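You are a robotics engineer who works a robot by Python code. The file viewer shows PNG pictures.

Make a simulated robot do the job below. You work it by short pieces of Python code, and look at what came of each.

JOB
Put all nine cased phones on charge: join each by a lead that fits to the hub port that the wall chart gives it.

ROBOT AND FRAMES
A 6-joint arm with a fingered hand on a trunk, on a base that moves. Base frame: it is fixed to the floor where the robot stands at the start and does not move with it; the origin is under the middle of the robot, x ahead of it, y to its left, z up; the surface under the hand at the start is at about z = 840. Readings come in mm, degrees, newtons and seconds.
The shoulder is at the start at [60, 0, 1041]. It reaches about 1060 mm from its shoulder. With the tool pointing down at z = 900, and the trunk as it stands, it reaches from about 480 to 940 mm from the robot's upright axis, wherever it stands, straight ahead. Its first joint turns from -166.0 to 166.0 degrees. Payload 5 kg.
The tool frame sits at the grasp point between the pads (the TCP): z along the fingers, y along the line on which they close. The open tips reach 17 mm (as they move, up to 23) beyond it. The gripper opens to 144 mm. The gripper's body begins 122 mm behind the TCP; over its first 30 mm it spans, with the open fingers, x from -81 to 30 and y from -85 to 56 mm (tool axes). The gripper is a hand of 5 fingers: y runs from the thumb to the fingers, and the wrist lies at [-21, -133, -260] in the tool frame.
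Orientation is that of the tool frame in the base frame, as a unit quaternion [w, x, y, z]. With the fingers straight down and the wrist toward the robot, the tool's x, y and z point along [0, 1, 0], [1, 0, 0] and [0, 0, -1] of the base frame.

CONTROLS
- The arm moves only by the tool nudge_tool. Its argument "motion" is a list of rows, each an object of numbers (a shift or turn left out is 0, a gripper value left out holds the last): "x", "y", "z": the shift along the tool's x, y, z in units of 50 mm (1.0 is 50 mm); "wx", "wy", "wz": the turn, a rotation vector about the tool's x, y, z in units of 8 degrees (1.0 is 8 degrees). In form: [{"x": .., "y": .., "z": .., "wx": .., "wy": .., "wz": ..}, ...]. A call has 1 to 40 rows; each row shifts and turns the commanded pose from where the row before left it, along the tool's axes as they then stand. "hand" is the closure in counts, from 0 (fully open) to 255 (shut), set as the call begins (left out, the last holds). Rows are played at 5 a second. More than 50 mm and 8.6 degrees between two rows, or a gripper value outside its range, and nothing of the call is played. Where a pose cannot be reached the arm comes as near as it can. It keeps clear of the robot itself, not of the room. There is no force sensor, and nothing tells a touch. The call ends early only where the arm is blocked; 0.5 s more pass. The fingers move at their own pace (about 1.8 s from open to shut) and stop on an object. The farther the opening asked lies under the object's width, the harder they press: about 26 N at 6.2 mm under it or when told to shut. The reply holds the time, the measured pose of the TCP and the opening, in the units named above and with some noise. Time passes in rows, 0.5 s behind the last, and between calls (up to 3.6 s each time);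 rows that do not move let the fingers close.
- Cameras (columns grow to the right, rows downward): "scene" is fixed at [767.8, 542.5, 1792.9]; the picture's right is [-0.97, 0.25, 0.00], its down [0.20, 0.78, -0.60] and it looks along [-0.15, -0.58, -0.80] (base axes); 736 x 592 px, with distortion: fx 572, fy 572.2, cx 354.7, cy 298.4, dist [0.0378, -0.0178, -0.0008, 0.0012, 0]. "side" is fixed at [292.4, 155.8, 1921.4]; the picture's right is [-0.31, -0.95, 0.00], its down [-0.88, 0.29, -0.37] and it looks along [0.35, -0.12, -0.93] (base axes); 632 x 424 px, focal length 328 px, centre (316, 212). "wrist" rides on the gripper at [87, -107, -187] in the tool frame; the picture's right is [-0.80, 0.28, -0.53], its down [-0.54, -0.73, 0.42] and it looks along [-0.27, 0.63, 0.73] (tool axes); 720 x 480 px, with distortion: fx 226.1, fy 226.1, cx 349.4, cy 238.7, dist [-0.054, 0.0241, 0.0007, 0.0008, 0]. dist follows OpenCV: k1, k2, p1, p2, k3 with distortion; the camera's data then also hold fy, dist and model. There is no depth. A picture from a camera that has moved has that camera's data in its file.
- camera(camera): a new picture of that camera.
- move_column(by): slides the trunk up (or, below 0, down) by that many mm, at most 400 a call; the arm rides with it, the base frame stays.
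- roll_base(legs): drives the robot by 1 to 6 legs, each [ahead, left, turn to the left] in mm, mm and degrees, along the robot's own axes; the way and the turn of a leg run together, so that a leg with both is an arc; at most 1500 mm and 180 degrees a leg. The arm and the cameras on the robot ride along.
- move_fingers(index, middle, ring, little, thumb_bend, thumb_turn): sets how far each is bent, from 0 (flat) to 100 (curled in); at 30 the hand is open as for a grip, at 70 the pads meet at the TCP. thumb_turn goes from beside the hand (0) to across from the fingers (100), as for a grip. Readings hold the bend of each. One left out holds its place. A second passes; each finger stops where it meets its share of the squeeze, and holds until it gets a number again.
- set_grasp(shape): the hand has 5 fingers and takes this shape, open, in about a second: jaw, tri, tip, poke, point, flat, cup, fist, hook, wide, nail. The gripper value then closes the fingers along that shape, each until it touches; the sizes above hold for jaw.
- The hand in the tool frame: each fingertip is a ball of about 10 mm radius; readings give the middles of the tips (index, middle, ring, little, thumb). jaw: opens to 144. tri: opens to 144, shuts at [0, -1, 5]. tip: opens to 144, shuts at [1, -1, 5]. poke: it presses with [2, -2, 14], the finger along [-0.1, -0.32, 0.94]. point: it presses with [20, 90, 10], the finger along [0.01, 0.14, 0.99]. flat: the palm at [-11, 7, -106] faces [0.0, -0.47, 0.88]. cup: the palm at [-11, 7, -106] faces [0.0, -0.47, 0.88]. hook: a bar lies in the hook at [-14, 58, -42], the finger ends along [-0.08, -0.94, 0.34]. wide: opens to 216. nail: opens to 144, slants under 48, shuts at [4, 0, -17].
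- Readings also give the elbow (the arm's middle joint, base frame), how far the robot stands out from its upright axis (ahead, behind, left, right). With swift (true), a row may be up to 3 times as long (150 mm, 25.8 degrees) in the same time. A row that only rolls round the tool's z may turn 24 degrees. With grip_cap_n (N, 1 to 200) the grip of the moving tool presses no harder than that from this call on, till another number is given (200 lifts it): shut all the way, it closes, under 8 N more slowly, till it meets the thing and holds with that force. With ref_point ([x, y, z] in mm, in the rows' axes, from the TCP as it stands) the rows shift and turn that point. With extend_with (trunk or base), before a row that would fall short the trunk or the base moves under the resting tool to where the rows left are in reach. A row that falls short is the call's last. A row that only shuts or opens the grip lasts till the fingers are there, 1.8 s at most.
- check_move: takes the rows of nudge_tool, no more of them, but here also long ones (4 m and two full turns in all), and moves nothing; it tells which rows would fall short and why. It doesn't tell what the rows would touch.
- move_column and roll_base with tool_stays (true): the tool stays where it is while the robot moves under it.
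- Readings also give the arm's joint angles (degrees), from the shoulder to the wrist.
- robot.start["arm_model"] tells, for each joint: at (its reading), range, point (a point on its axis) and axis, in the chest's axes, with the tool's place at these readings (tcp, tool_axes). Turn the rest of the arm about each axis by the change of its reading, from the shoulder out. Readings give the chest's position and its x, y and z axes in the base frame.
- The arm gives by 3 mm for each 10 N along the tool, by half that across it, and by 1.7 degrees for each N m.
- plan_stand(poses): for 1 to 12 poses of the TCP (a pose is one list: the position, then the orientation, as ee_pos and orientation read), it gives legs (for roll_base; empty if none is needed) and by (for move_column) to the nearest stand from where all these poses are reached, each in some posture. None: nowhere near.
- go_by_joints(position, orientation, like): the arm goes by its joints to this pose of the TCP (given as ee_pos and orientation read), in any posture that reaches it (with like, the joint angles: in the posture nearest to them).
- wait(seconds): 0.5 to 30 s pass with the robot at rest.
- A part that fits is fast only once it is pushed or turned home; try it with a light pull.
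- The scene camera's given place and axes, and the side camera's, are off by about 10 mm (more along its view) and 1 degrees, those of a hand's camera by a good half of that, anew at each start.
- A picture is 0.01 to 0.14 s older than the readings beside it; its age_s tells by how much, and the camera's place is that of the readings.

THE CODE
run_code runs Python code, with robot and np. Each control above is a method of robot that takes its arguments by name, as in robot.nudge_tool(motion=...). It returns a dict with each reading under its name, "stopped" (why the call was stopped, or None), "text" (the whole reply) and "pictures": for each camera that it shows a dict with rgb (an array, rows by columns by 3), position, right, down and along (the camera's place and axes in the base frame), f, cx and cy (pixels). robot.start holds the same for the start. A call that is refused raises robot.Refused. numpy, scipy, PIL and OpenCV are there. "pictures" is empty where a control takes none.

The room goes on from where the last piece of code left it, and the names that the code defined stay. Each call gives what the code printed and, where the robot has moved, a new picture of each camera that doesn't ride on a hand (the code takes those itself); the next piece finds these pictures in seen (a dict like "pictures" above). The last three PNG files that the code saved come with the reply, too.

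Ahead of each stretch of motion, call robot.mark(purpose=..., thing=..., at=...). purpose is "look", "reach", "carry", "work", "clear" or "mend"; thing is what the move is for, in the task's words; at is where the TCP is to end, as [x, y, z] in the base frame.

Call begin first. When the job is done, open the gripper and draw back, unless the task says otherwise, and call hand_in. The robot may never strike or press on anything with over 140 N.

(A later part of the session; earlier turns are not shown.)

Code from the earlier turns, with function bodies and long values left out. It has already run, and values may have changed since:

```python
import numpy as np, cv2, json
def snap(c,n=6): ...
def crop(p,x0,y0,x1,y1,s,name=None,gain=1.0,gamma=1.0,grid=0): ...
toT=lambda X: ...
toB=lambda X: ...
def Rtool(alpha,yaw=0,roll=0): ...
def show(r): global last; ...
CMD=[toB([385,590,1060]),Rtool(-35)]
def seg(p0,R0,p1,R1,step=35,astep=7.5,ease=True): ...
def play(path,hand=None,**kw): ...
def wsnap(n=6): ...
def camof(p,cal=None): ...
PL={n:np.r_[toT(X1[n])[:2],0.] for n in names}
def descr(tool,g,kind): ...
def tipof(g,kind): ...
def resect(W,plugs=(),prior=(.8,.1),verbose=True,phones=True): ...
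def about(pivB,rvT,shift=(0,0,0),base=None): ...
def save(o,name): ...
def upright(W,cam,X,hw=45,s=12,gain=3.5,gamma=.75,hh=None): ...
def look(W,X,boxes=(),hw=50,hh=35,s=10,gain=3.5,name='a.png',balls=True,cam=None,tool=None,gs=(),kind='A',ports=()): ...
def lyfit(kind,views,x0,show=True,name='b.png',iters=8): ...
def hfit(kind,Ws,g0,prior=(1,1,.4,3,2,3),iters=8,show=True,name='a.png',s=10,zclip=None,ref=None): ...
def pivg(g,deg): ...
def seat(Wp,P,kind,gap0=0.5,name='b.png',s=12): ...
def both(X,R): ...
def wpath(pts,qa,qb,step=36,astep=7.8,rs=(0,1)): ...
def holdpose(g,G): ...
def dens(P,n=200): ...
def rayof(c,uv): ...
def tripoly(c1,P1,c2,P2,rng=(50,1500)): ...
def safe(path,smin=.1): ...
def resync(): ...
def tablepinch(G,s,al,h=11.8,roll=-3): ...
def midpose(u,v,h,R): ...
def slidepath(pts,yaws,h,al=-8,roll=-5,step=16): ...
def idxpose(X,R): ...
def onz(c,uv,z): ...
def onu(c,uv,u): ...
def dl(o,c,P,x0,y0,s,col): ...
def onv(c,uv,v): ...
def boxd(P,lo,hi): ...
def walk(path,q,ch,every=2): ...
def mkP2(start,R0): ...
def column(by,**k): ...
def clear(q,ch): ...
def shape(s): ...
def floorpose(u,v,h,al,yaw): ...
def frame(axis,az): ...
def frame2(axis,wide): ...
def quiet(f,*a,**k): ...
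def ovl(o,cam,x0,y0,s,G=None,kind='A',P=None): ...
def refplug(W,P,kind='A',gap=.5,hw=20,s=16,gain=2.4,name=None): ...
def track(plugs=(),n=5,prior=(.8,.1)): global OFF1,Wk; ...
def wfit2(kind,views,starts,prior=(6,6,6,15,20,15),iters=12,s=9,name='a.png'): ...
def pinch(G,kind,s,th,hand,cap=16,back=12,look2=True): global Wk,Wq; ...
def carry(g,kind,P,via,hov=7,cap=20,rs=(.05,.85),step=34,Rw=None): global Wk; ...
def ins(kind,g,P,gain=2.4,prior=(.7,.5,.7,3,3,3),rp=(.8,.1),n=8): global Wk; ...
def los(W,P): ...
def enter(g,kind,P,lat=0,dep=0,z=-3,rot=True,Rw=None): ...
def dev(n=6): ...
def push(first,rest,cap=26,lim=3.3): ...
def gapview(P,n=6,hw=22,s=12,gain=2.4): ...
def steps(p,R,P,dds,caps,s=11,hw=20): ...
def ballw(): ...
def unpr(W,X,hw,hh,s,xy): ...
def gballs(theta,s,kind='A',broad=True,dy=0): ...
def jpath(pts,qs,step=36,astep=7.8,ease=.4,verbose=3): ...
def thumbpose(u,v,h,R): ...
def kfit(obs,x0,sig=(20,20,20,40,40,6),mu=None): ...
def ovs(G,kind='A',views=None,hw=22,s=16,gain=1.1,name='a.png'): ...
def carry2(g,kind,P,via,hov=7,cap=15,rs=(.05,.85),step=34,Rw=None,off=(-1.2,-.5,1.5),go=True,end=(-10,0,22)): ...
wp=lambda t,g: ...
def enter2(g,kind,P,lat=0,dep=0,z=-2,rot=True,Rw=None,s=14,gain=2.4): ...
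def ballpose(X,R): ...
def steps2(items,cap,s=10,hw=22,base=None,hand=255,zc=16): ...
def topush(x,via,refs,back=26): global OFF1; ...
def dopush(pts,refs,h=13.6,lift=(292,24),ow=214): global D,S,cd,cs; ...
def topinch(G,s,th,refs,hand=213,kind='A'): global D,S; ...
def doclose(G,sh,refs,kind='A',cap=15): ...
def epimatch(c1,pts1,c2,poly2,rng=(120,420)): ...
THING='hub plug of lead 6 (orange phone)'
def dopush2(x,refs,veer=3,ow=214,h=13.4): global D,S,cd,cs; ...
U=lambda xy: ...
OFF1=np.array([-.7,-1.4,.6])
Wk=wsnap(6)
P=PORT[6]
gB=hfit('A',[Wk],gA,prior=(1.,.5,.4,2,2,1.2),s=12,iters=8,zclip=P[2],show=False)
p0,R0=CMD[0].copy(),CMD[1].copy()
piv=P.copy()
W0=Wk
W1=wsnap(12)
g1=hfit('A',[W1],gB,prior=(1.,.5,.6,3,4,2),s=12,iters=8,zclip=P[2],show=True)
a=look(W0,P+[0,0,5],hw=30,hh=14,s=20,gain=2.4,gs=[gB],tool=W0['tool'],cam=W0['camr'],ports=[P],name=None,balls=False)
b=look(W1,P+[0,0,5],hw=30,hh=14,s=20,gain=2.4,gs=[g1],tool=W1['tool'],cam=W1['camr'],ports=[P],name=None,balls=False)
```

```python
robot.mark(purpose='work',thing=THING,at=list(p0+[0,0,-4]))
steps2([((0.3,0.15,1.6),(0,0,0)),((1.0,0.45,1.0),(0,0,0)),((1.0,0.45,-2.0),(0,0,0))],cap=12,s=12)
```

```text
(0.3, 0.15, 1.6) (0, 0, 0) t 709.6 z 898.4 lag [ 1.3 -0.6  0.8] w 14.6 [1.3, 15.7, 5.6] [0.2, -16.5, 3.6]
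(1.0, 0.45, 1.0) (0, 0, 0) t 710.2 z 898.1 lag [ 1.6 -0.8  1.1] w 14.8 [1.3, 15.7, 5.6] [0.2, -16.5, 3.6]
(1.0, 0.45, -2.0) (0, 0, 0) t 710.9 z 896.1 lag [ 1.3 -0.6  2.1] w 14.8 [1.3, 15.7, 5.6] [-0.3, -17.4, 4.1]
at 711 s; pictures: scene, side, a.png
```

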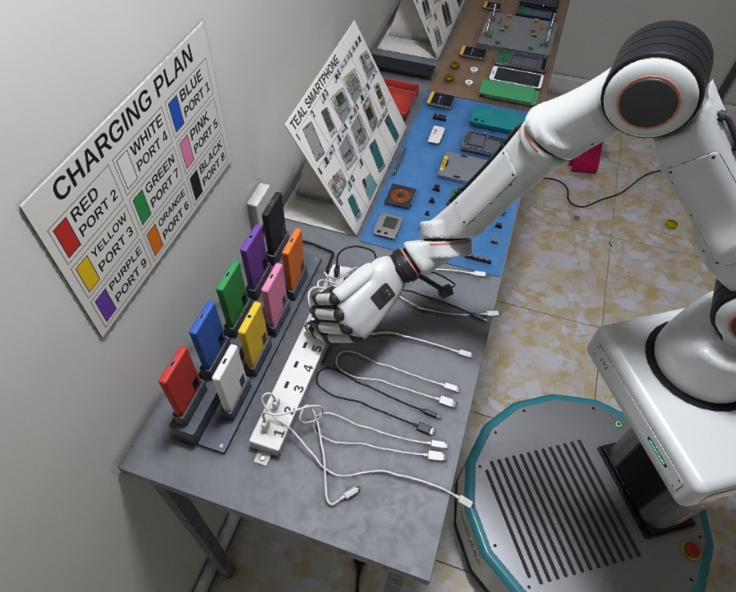

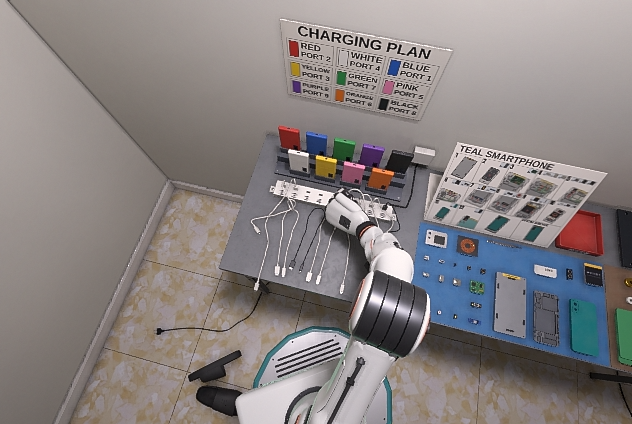

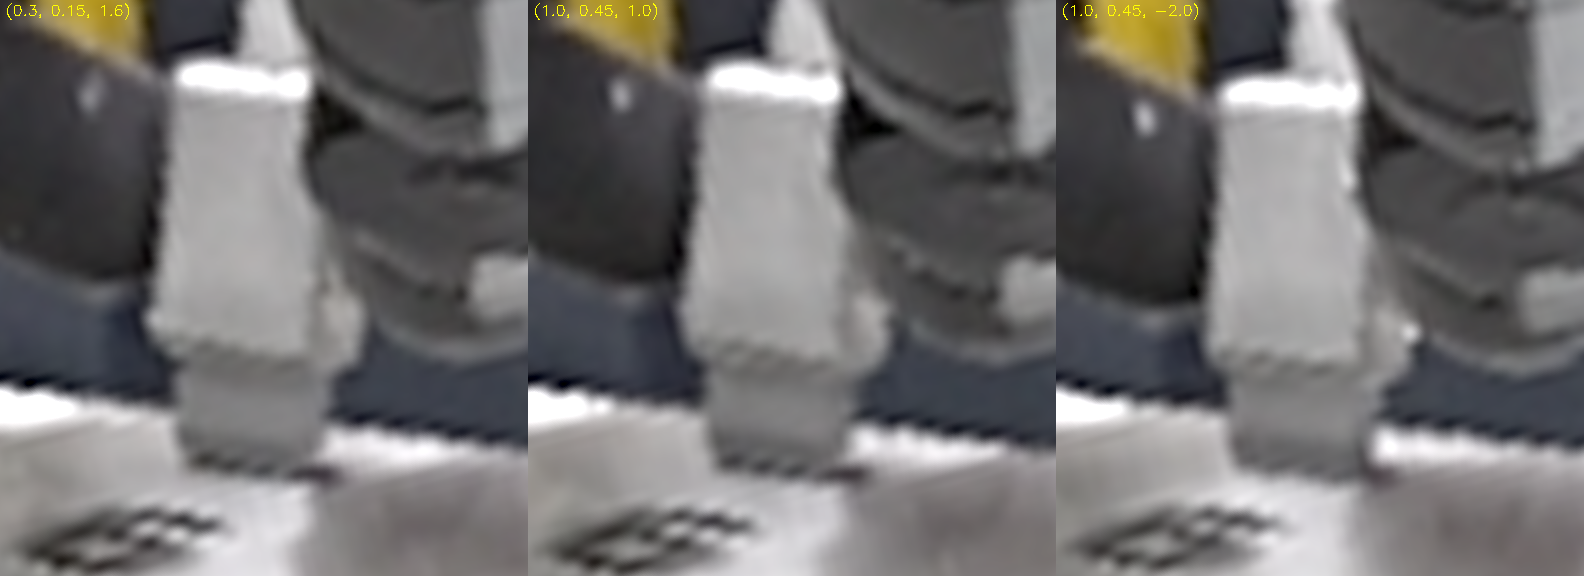

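```python
pp=about(piv,(0,0,0),(1.0+.5,0.45-1.1,3.0),(p0,R0))
play([pp,pp],hand=255,grip_cap_n=12)
g2=ins('A',g1,P,prior=(1,.6,.5,3,4,3),n=12)
```

```text
t 711.9 T [632.366 289.47  899.6  ] alpha 54.3 y [0.03  0.999 0.011] w 13.5 stop None q [41.5, 37.4, 0.0, 118.2, -48.8, -57.5, -26.2] chest [50.5, 202.3, 1169.6]
   n 2 cmd [630.809 290.553 899.035] meas-cmd [ 1.557 -1.082  0.565] rot [ 0.238  0.196 -0.077] tips [1.3, 15.7, 5.6] [0.5, -17.2, 4.4]
resect n 11 3 cost 49/92 d [-0.086 -1.061  1.38   0.048 -0.051 -0.051] tool [631.647 289.493 900.239] -cmd [ 0.839 -1.059  1.203] rot [ 0.215  0.146 -0.038]
hfit d [-0.672  0.086  0.225  1.145 -1.946 -1.642] cost 1.93 tip [19.05   2.004 18.426] balls [ 0.7 14.2 -0.3] [  2.8 -18.6   1.5]
   centre [635.721 290.946 894.928] tip [635.571 291.661 874.04 ] axis [ 0.7 -3.4 99.9] wide [-1.2 99.9  3.4]
   tip-target [ 0.57 -0.29  2.79]
at 712 s; pictures: scene, side, a.png, b.png
```

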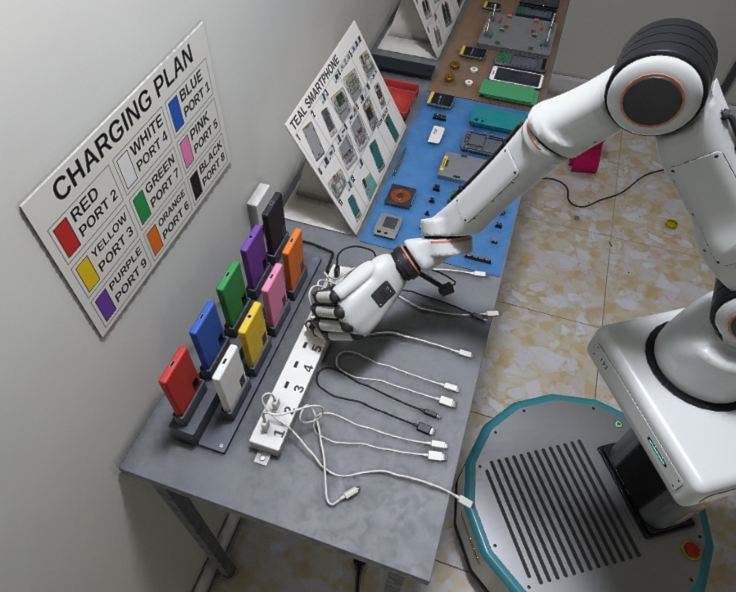

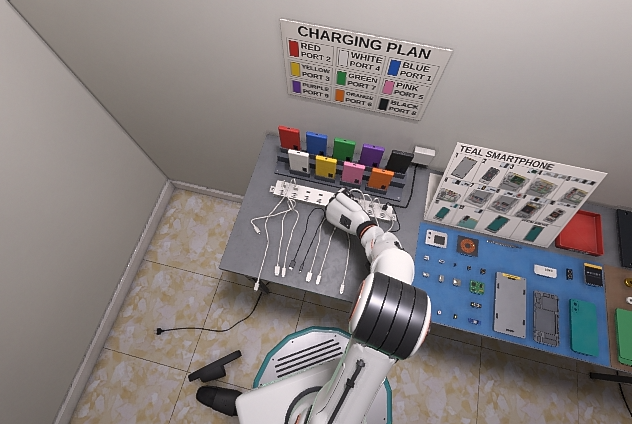

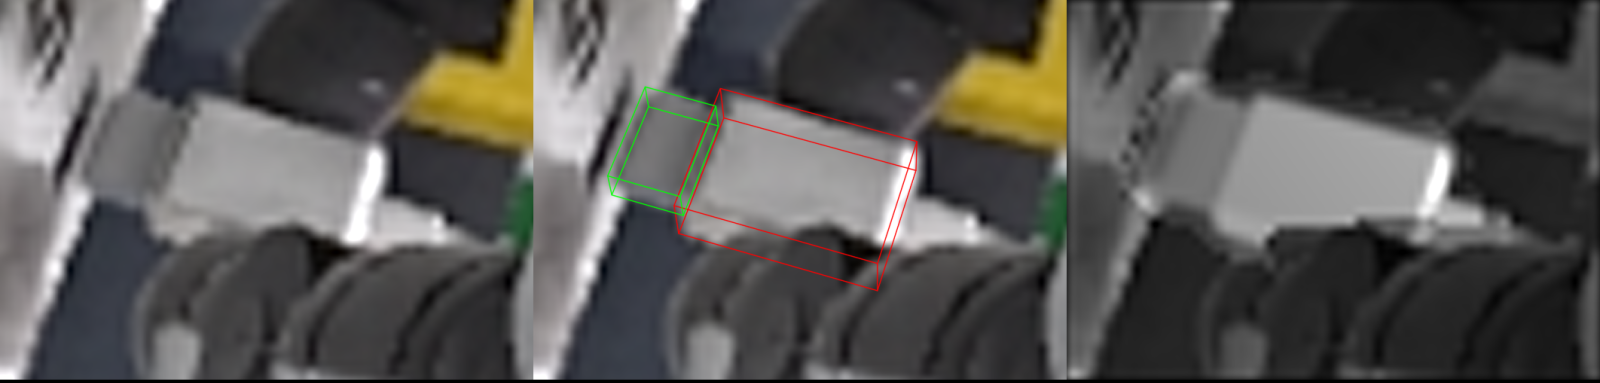

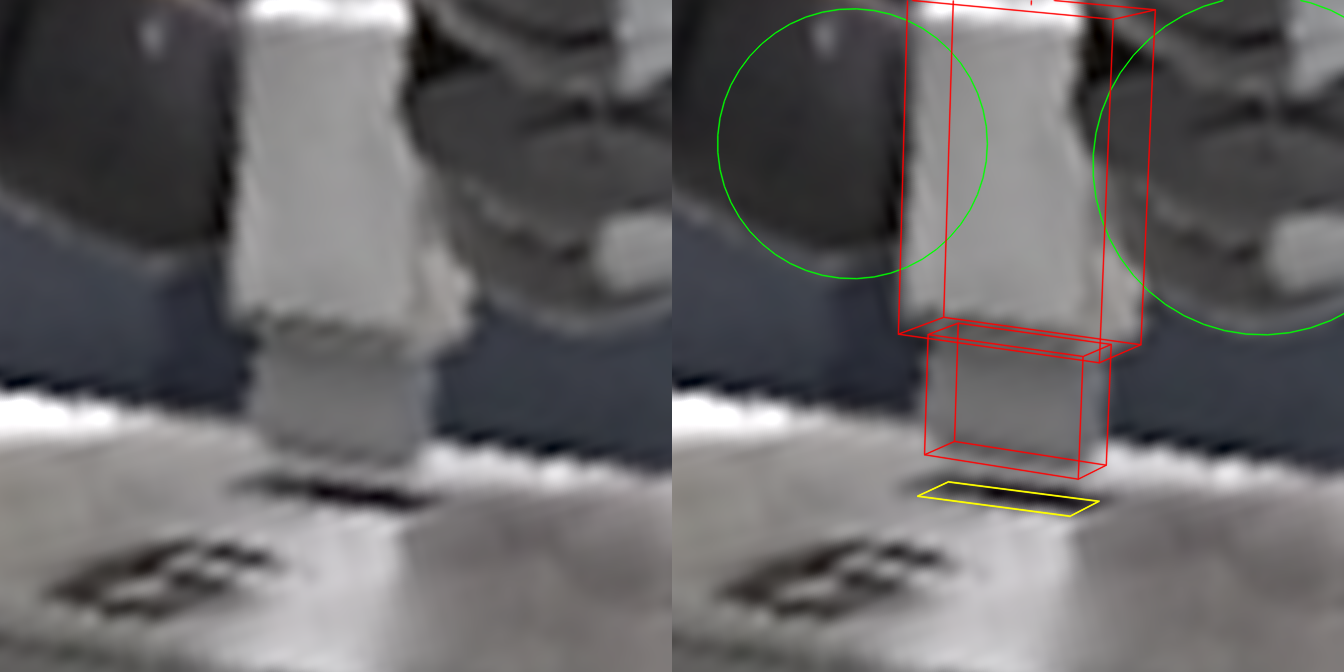

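```python
c0=enter2(g2,'A',P,lat=0.1,dep=0.9,z=-3)
print(last['gripper_width'])
```

```text
rows 6 jstep 4 smin 0.30 [ 40.  37. 119. -46. -56. -31.] [ 40.  38. 119. -46. -55. -30.] cam z 932
t 713.6 T [630.796 292.266 894.   ] alpha 55.0 y [ 0.039  0.999 -0.025] w 13.1 stop None q [40.4, 37.7, 0.0, 118.7, -46.3, -56.0, -29.9] chest [50.4, 202.4, 1169.6]
   n 6 cmd [630.879 292.113 893.275] meas-cmd [-0.083  0.153  0.725] rot [ 0.109 -0.096  0.11 ] tips [1.3, 15.7, 5.6] [-0.2, -16.8, 4.1]
lag [-1.6  1.2  0.2] [-0.7  0.9 -1. ]
13.1
at 714 s; pictures: scene, side, a.png
```

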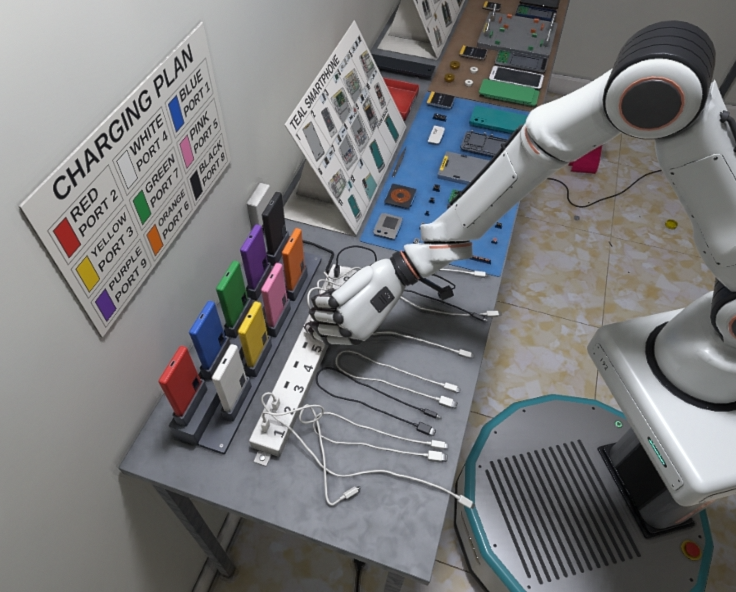

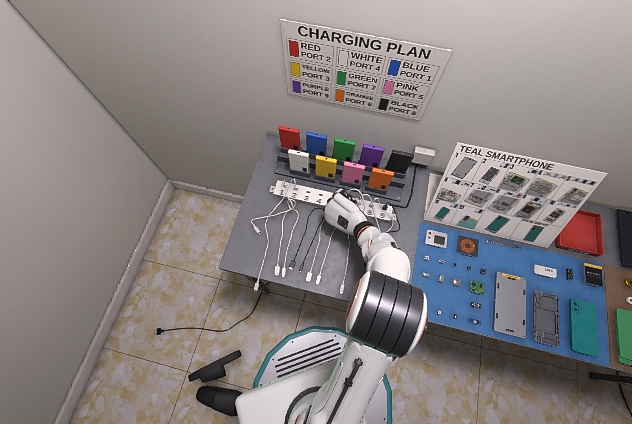

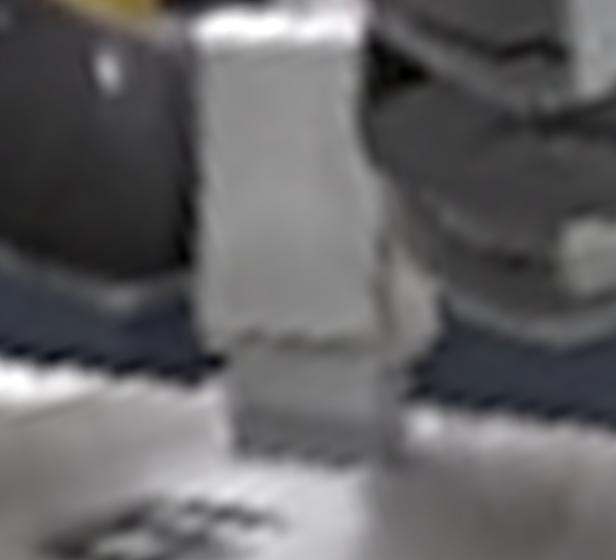

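```python
W2=wsnap(12); resect(W2)
g3=hfit('A',[W2],g2,prior=(1.5,.5,.6,3,4,2),s=12,iters=8,zclip=P[2],show=True); descr(W2['tool'],g3,'A')
print(toT(W2['tool'][0]+W2['tool'][1]@tipof(g3,'A')-P), W2['read']['gripper_width'])
a=look(W1,P+[0,0,10],hw=20,hh=26,s=16,gain=2.4,gs=[g1],tool=W1['tool'],cam=W1['camr'],ports=[P],name=None,balls=False)
b=look(W2,P+[0,0,10],hw=20,hh=26,s=16,gain=2.4,gs=[g3],tool=W2['tool'],cam=W2['camr'],ports=[P],name=None,balls=False)
save(np.hstack([a[:,:640],b]),'b.png')
```

```text
resect n 9 4 cost 44/94 d [1.043 0.608 1.695 0.138 0.107 0.049] tool [632.255 291.708 895.286] -cmd [ 1.376 -0.405  2.011] rot [ 0.351 -0.092  0.254]
hfit d [ 0.803 -0.225  0.249  0.085  0.95   1.476] cost 1.77 tip [18.726  1.198 17.508] balls [ 0.2 14.4 -0.6] [  2.2 -18.    1.2]
   centre [636.147 292.733 890.779] tip [635.889 292.242 869.887] axis [  1.2   2.3 100. ] wide [ -0.7 100.   -2.3]
[ 0.889  0.292 -1.363] 13.1
at 714 s; pictures: a.png, b.png
```

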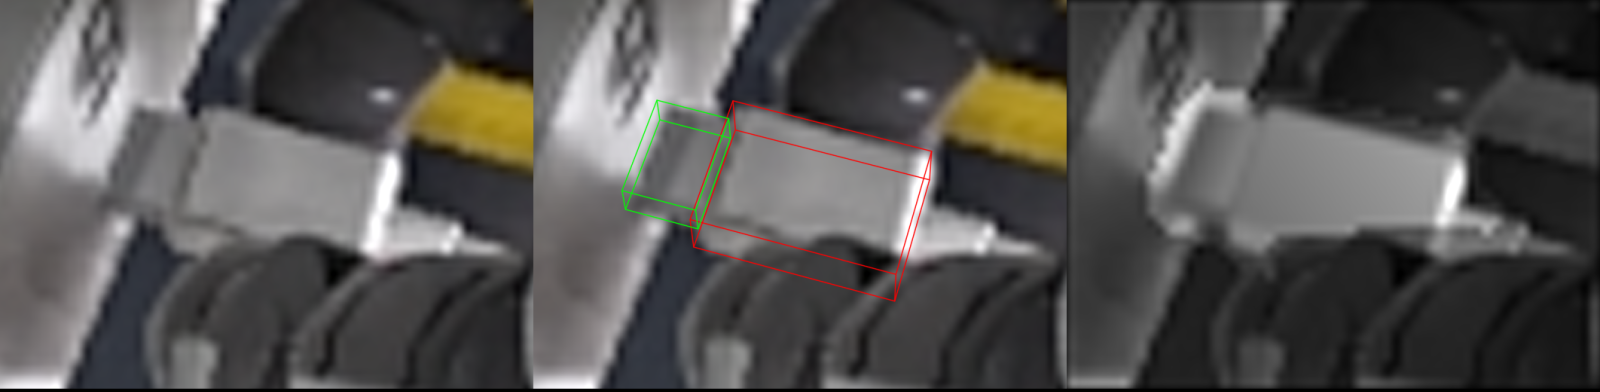

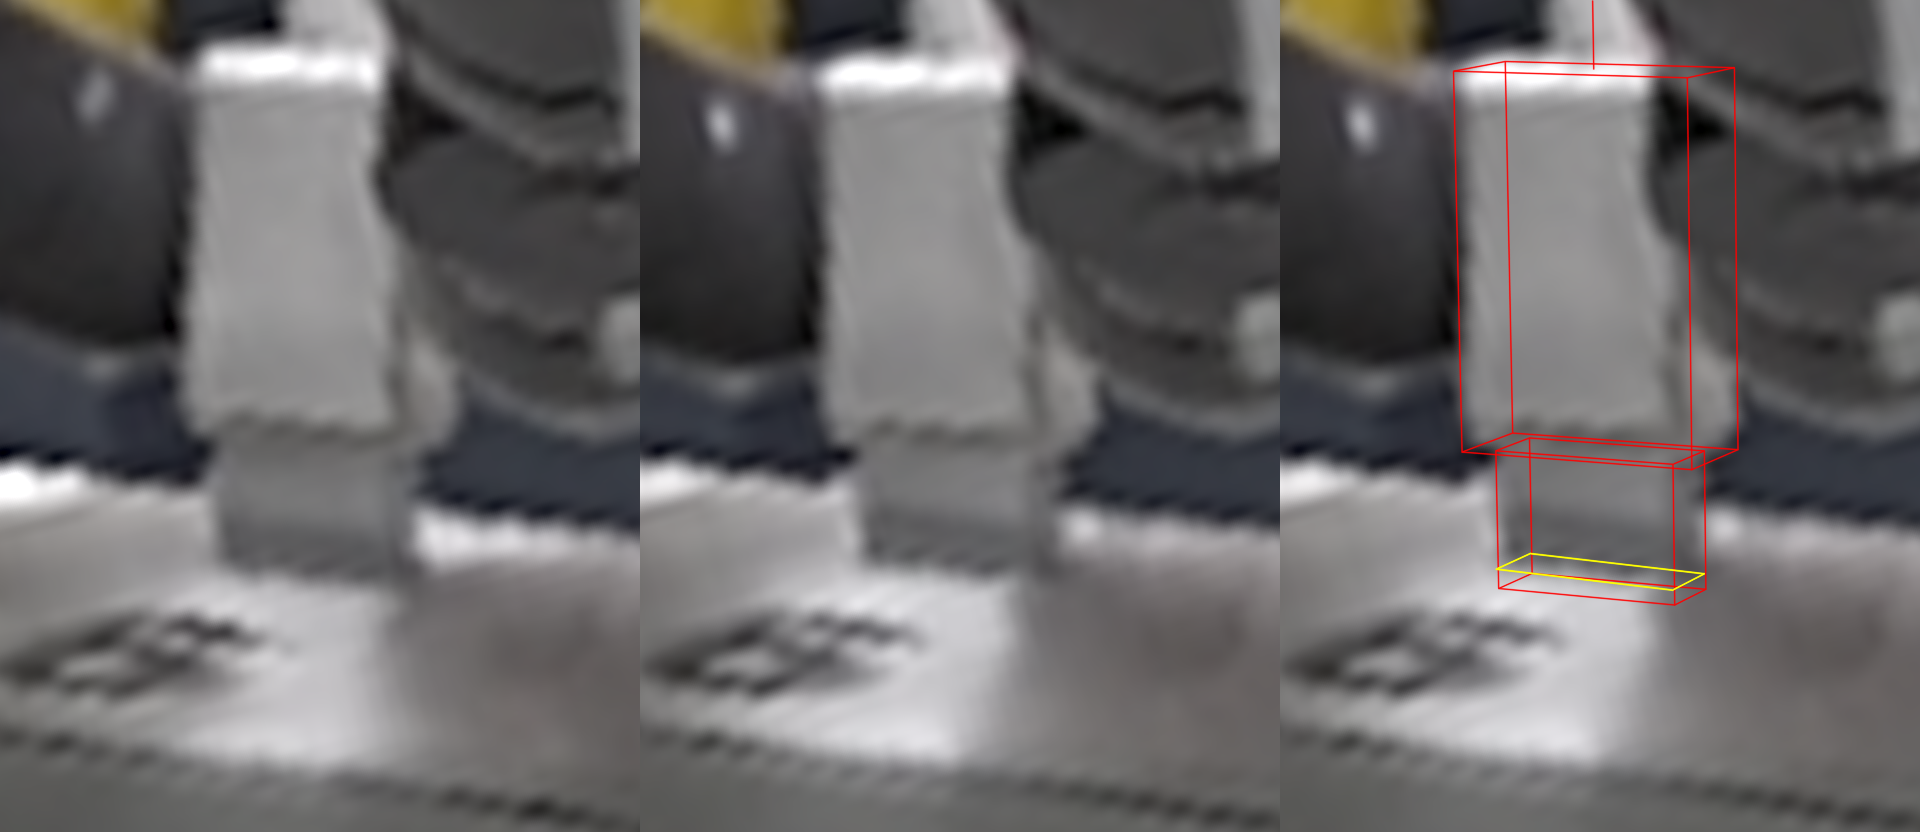

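```python
p0,R0=CMD[0].copy(),CMD[1].copy()
steps2([((0,-0.3,-3.0),(0,0,0))],cap=12,s=12)
```

```text
(0, -0.3, -3.0) (0, 0, 0) t 714.2 z 892.4 lag [ 1.5 -0.5  2.1] w 14.3 [0.5, 14.8, 5.2] [0.0, -15.3, 4.8]
at 714 s; pictures: scene, side, a.png
```

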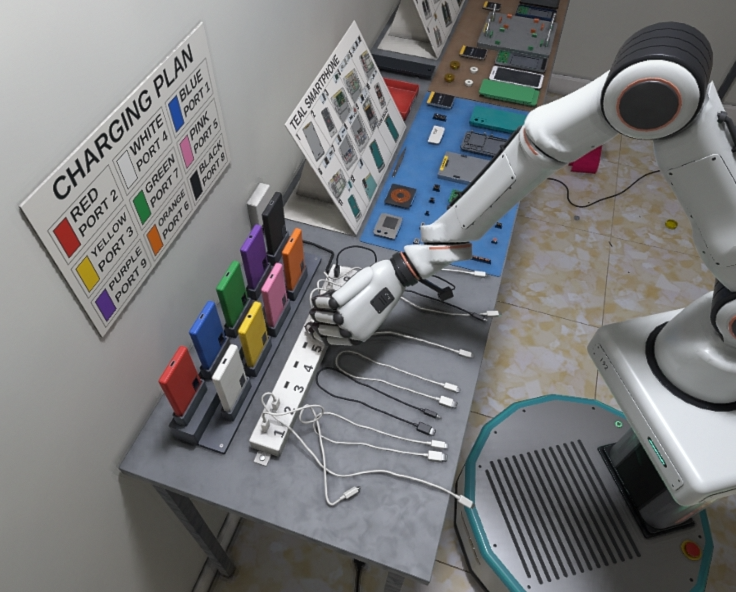

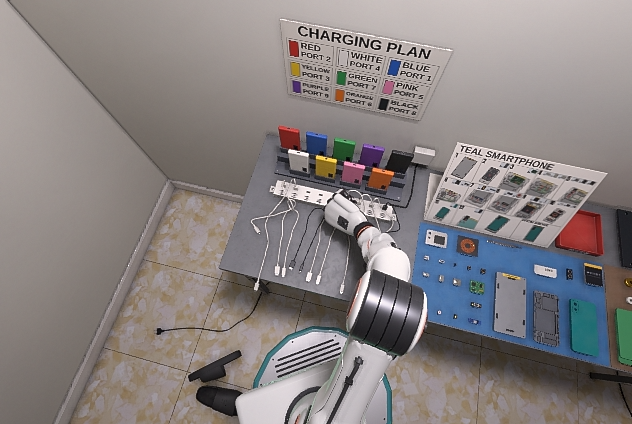

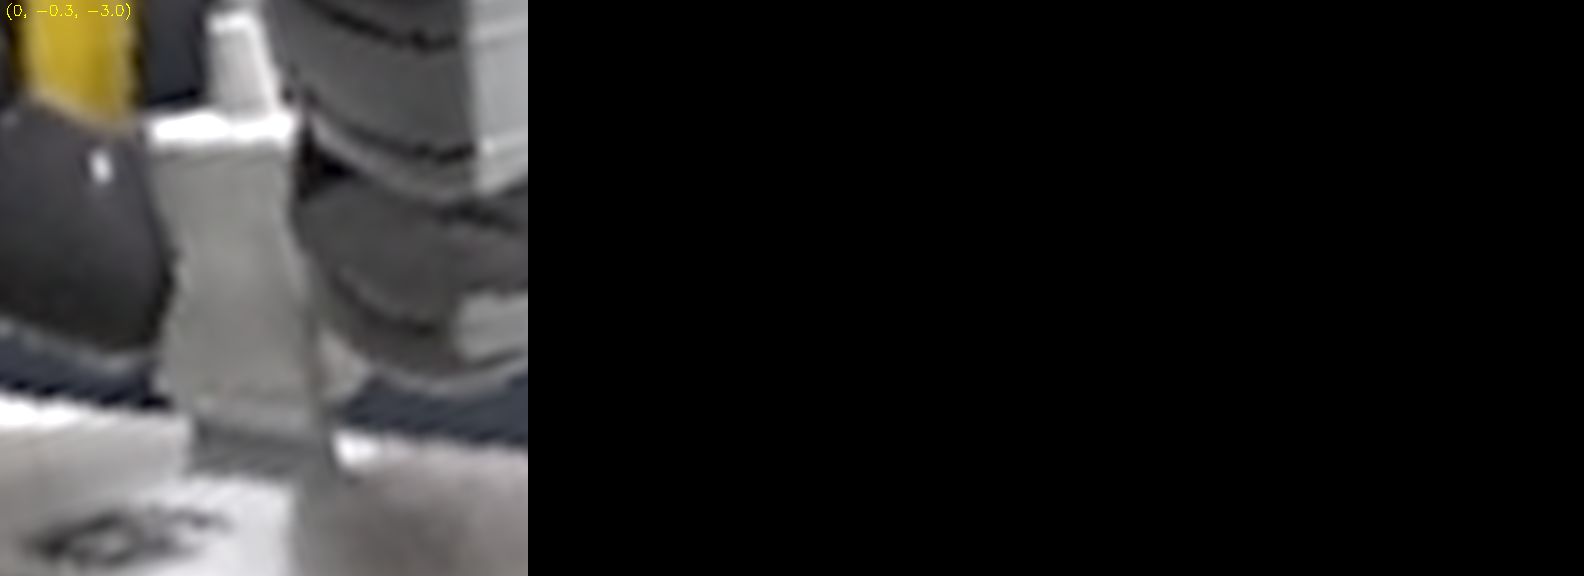

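```python
steps2([((0.4,-0.7,-5.5),(0,0,0))],cap=12,s=12)
```

```text
(0.4, -0.7, -5.5) (0, 0, 0) t 714.7 z 891.4 lag [1.7 0.3 3.7] w 14.2 [0.5, 14.8, 5.2] [-0.7, -15.3, 2.4]
at 715 s; pictures: scene, side, a.png
```

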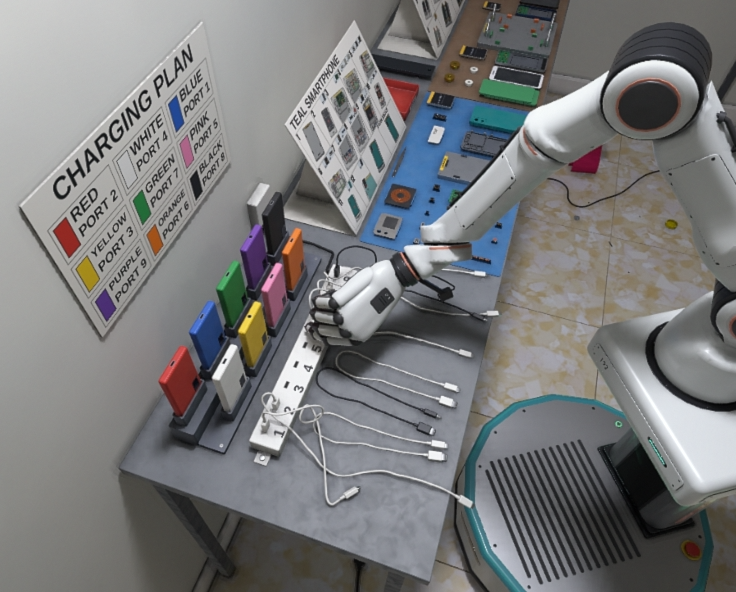

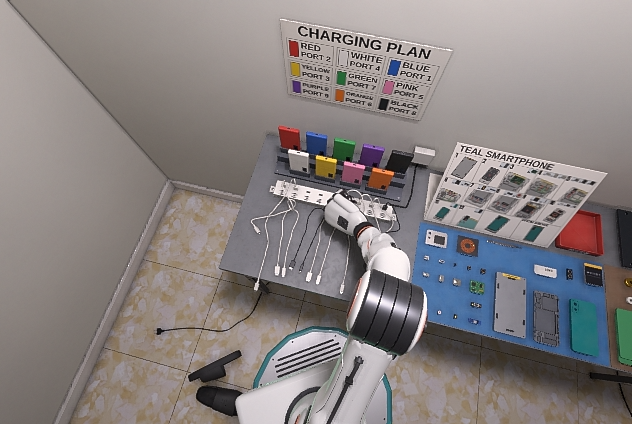

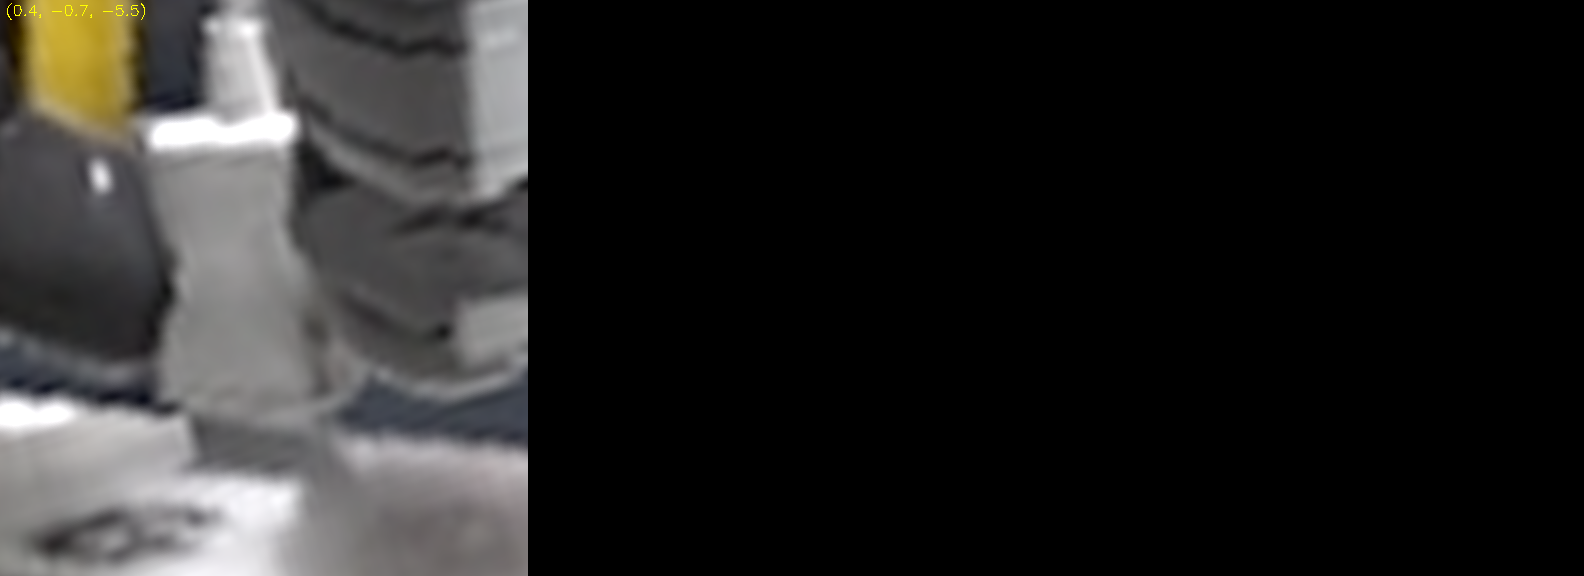

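```python
W3=wsnap(12); resect(W3)
g4=hfit('A',[W3],g3,prior=(1.5,1,1.5,4,5,4),s=12,iters=10,zclip=P[2],show=True); descr(W3['tool'],g4,'A')
print(toT(W3['tool'][0]+W3['tool'][1]@tipof(g4,'A')-P), W3['read']['gripper_width'],W3['read']['fingertips'])
save(seat(W3,P,'A',gap0=5),'b.png')
```

```text
resect n 9 3 cost 51/83 d [-0.394  1.238  1.057  0.011  0.089 -0.085] tool [632.993 291.736 891.423] -cmd [1.714 0.323 3.648] rot [ 0.292 -0.322  0.14 ]
hfit d [-0.296  0.351  0.068 -0.738  3.031  1.905] cost 1.77 tip [19.591  0.811 16.692] balls [ 1.9 13.1 -0.5] [  3.2 -17.    2.1]
   centre [636.833 293.093 886.626] tip [635.552 291.89  865.8  ] axis [ 6.1  5.8 99.6] wide [ 0.7 99.8 -5.8]
[ 0.552 -0.06  -5.45 ] 14.2 [[0.5, 14.8, 5.2], [-11.5, -1.9, -83.7], [-35.4, -5.5, -92.7], [-52.9, -8.6, -99.7], [-0.7, -15.3, 2.4]]
gap 4.91 [ 0.032 -0.03  -0.088  0.658 -0.195] cost 1.88
at 715 s; pictures: a.png
```

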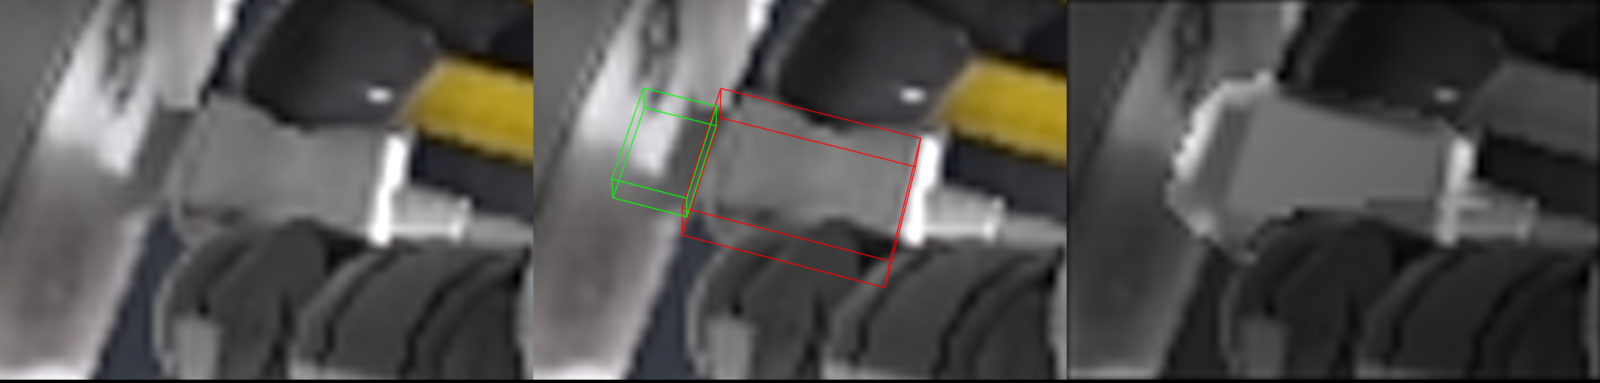

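```python
def toshoulder(P,Rs,top=37,dv=-.8,du=0,unload=2.5,hw=26,open_=219):
    global OFF1,p0,R0,piv
    OFF1=np.array([1.0,-.7,.9])
    e=ballpose(P+toB([du,dv,top]),Rs)
    robot.mark(purpose='work',thing=THING,at=list(e[0]))
    a=(CMD[0]+[0,0,unload],CMD[1])
    play(safe([a,a]+seg(a[0],a[1],e[0],e[1],3,ease=False)+[e]),hand=open_)
    track(n=8)
    look(Wk,P+[0,0,top-15],hw=hw,hh=30,s=12,gain=2.6,tool=Wk['tool'],cam=Wk['camr'],ports=[P],name='b.png')
    ft=np.array(Wk['read']['fingertips']); print('balls',toT(Wk['tool'][0]+Wk['tool'][1]@ft[0]-P),toT(Wk['tool'][0]+Wk['tool'][1]@ft[4]-P))
    p0,R0=CMD[0].copy(),CMD[1].copy(); piv=P.copy()
toshoulder(P,Rtool(55,-1,3))
```

```text
   rows 10 jstep 1 smin 0.30 [ 40.  37. 118. -49. -61. -31.] [ 42.  38. 119. -46. -56. -24.] cam z 929
t 717.1 T [631.463 292.34  912.3  ] alpha 54.8 y [0.016 0.998 0.054] w 18.7 stop None q [42.4, 37.1, 0.0, 118.1, -49.7, -60.6, -23.1] chest [50.4, 202.3, 1169.6]
   n 10 cmd [630.542 292.731 910.806] meas-cmd [ 0.921 -0.391  1.494] rot [0.072 0.23  0.089] tips [0.7, 20.8, 6.3] [0.1, -20.7, 3.9]
resect n 11 3 cost 38/94 d [-0.415  0.844  1.331  0.057  0.125 -0.027] tool [631.698 292.531 911.762] -cmd [ 1.156 -0.2    0.956] rot [0.165 0.19  0.191]
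balls [ 1.742 21.511 37.463] [ -0.467 -20.001  37.045]
at 717 s; pictures: scene, side, b.png
```

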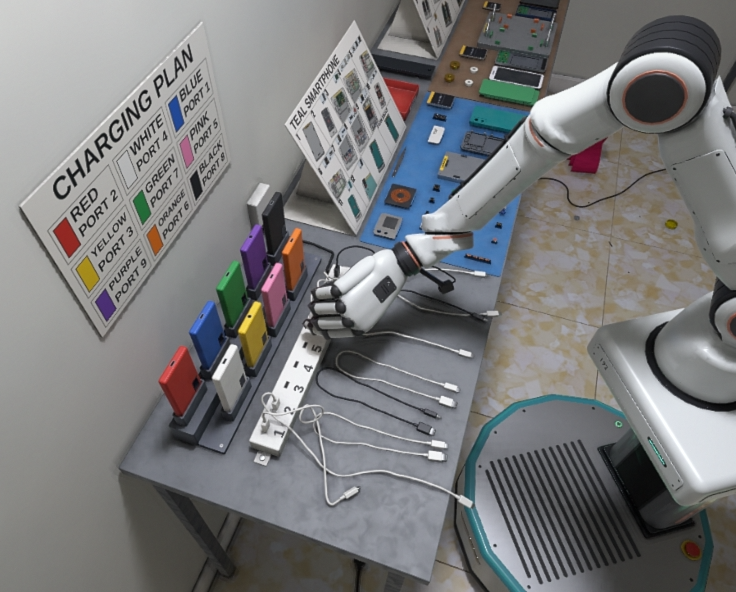

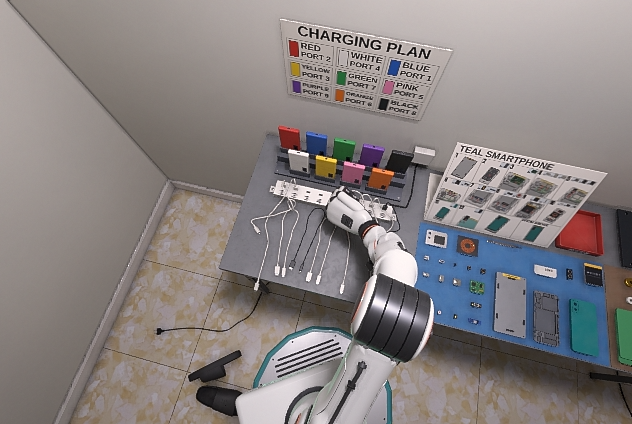

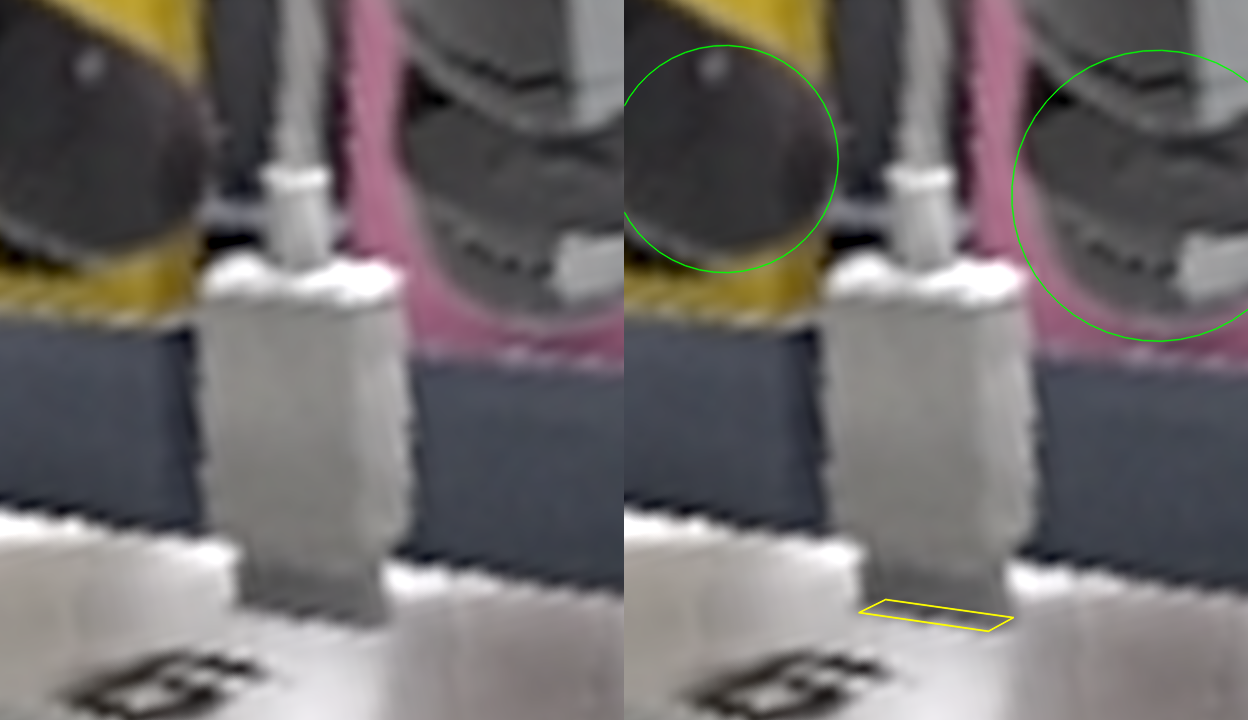

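```python
def press(P,zs=(-3,-6,-8.5,-10.5,-12.5,-14),du=1,hand=248,cap=22,zc=16):
    global Wk
    robot.mark(purpose='work',thing=THING,at=list(p0+[0,0,zs[-1]]))
    path=[(p0,R0)]*2+[(p0+toB([du*z/zs[-1],0,z]),R0) for z in zs]; path+=[path[-1]]
    play(safe(path),hand=hand,grip_cap_n=cap)
    Wk=wsnap(8); resect(Wk)
    save(upright(Wk,Wk['camr'],P+[0,0,zc],hw=26,hh=26,s=12,gain=2.8)[0],'a.png')
press(P)
```

```text
rows 9 jstep 1 smin 0.32 [ 42.  37. 117. -49. -61. -25.] [ 42.  39. 118. -48. -61. -24.] cam z 927
t 720.0 T [633.907 292.611 903.3  ] alpha 55.6 y [0.01  0.998 0.056] w 1.7 stop None q [42.6, 38.7, 0.0, 117.4, -48.5, -61.8, -24.4] chest [48.7, 202.5, 1167.9]
   n 9 cmd [631.542 292.731 896.806] meas-cmd [ 2.366 -0.12   6.494] rot [ 0.231 -0.534  0.416] tips [0.9, 11.8, 6.2] [-2.3, -10.7, 4.0]
resect n 10 3 cost 46/94 d [ 0.766  0.355  1.062  0.067 -0.001  0.041] tool [633.458 292.38  904.479] -cmd [ 1.916 -0.351  7.673] rot [ 0.273 -0.591  0.422]
at 720 s; pictures: scene, side, a.png
```

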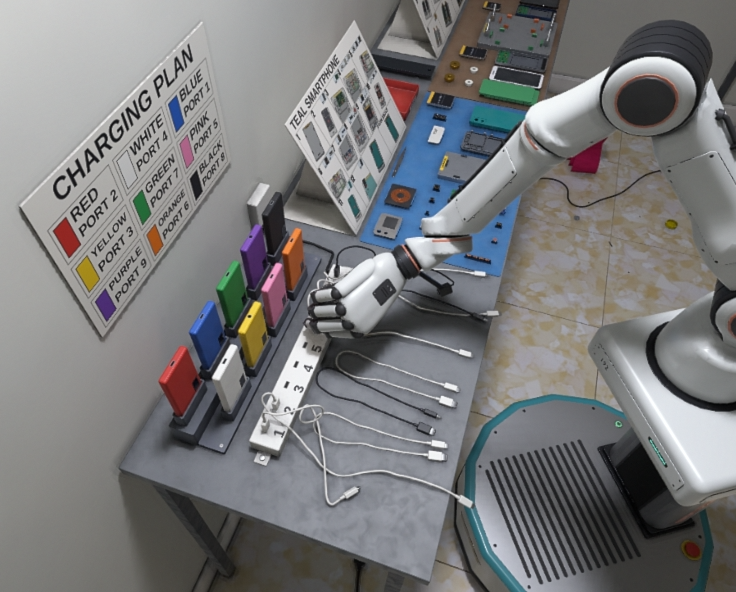

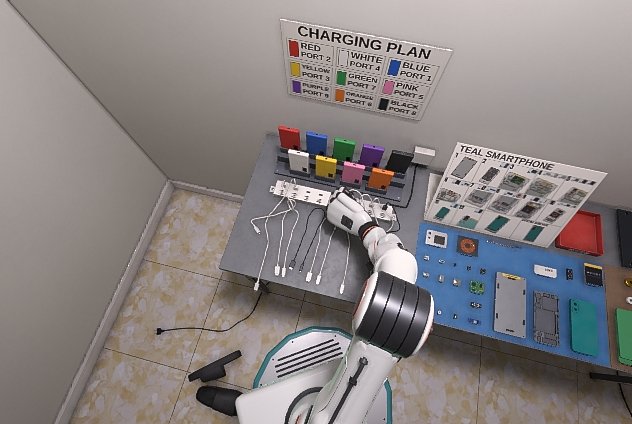

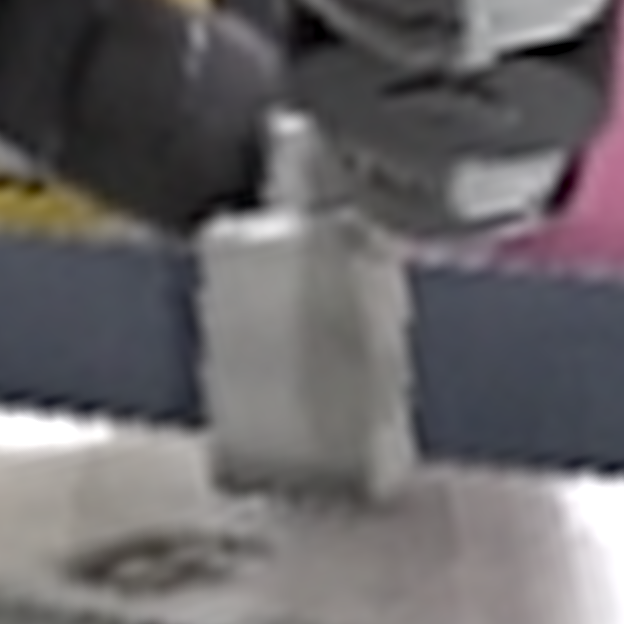

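```python
S=snap('scene',10); cs=camof(S); D=snap('side',10); cd=camof(D)
save(crop(S,270,250,480,440,6,gain=1.1,grid=20),'a.png')
xA5=lyfit('A',[(S,cs),(D,cd)],PL['A5'],name='b.png'); xC5=lyfit('C',[(S,cs),(D,cd)],PL['C5'],show=False)
save(np.clip((Wk['f32']*2.2/255),0,1).__pow__(.8).__mul__(255).astype(np.uint8),'c.png')
```

```text
lyfit A [353.082 351.642  -3.294] sd [0.045 0.024 0.17 ] cost 2.71
lyfit C [351.899 319.733  -1.734] sd [0.062 0.027 0.198] cost 3.22
at 720 s; pictures: a.png, b.png, c.png
```

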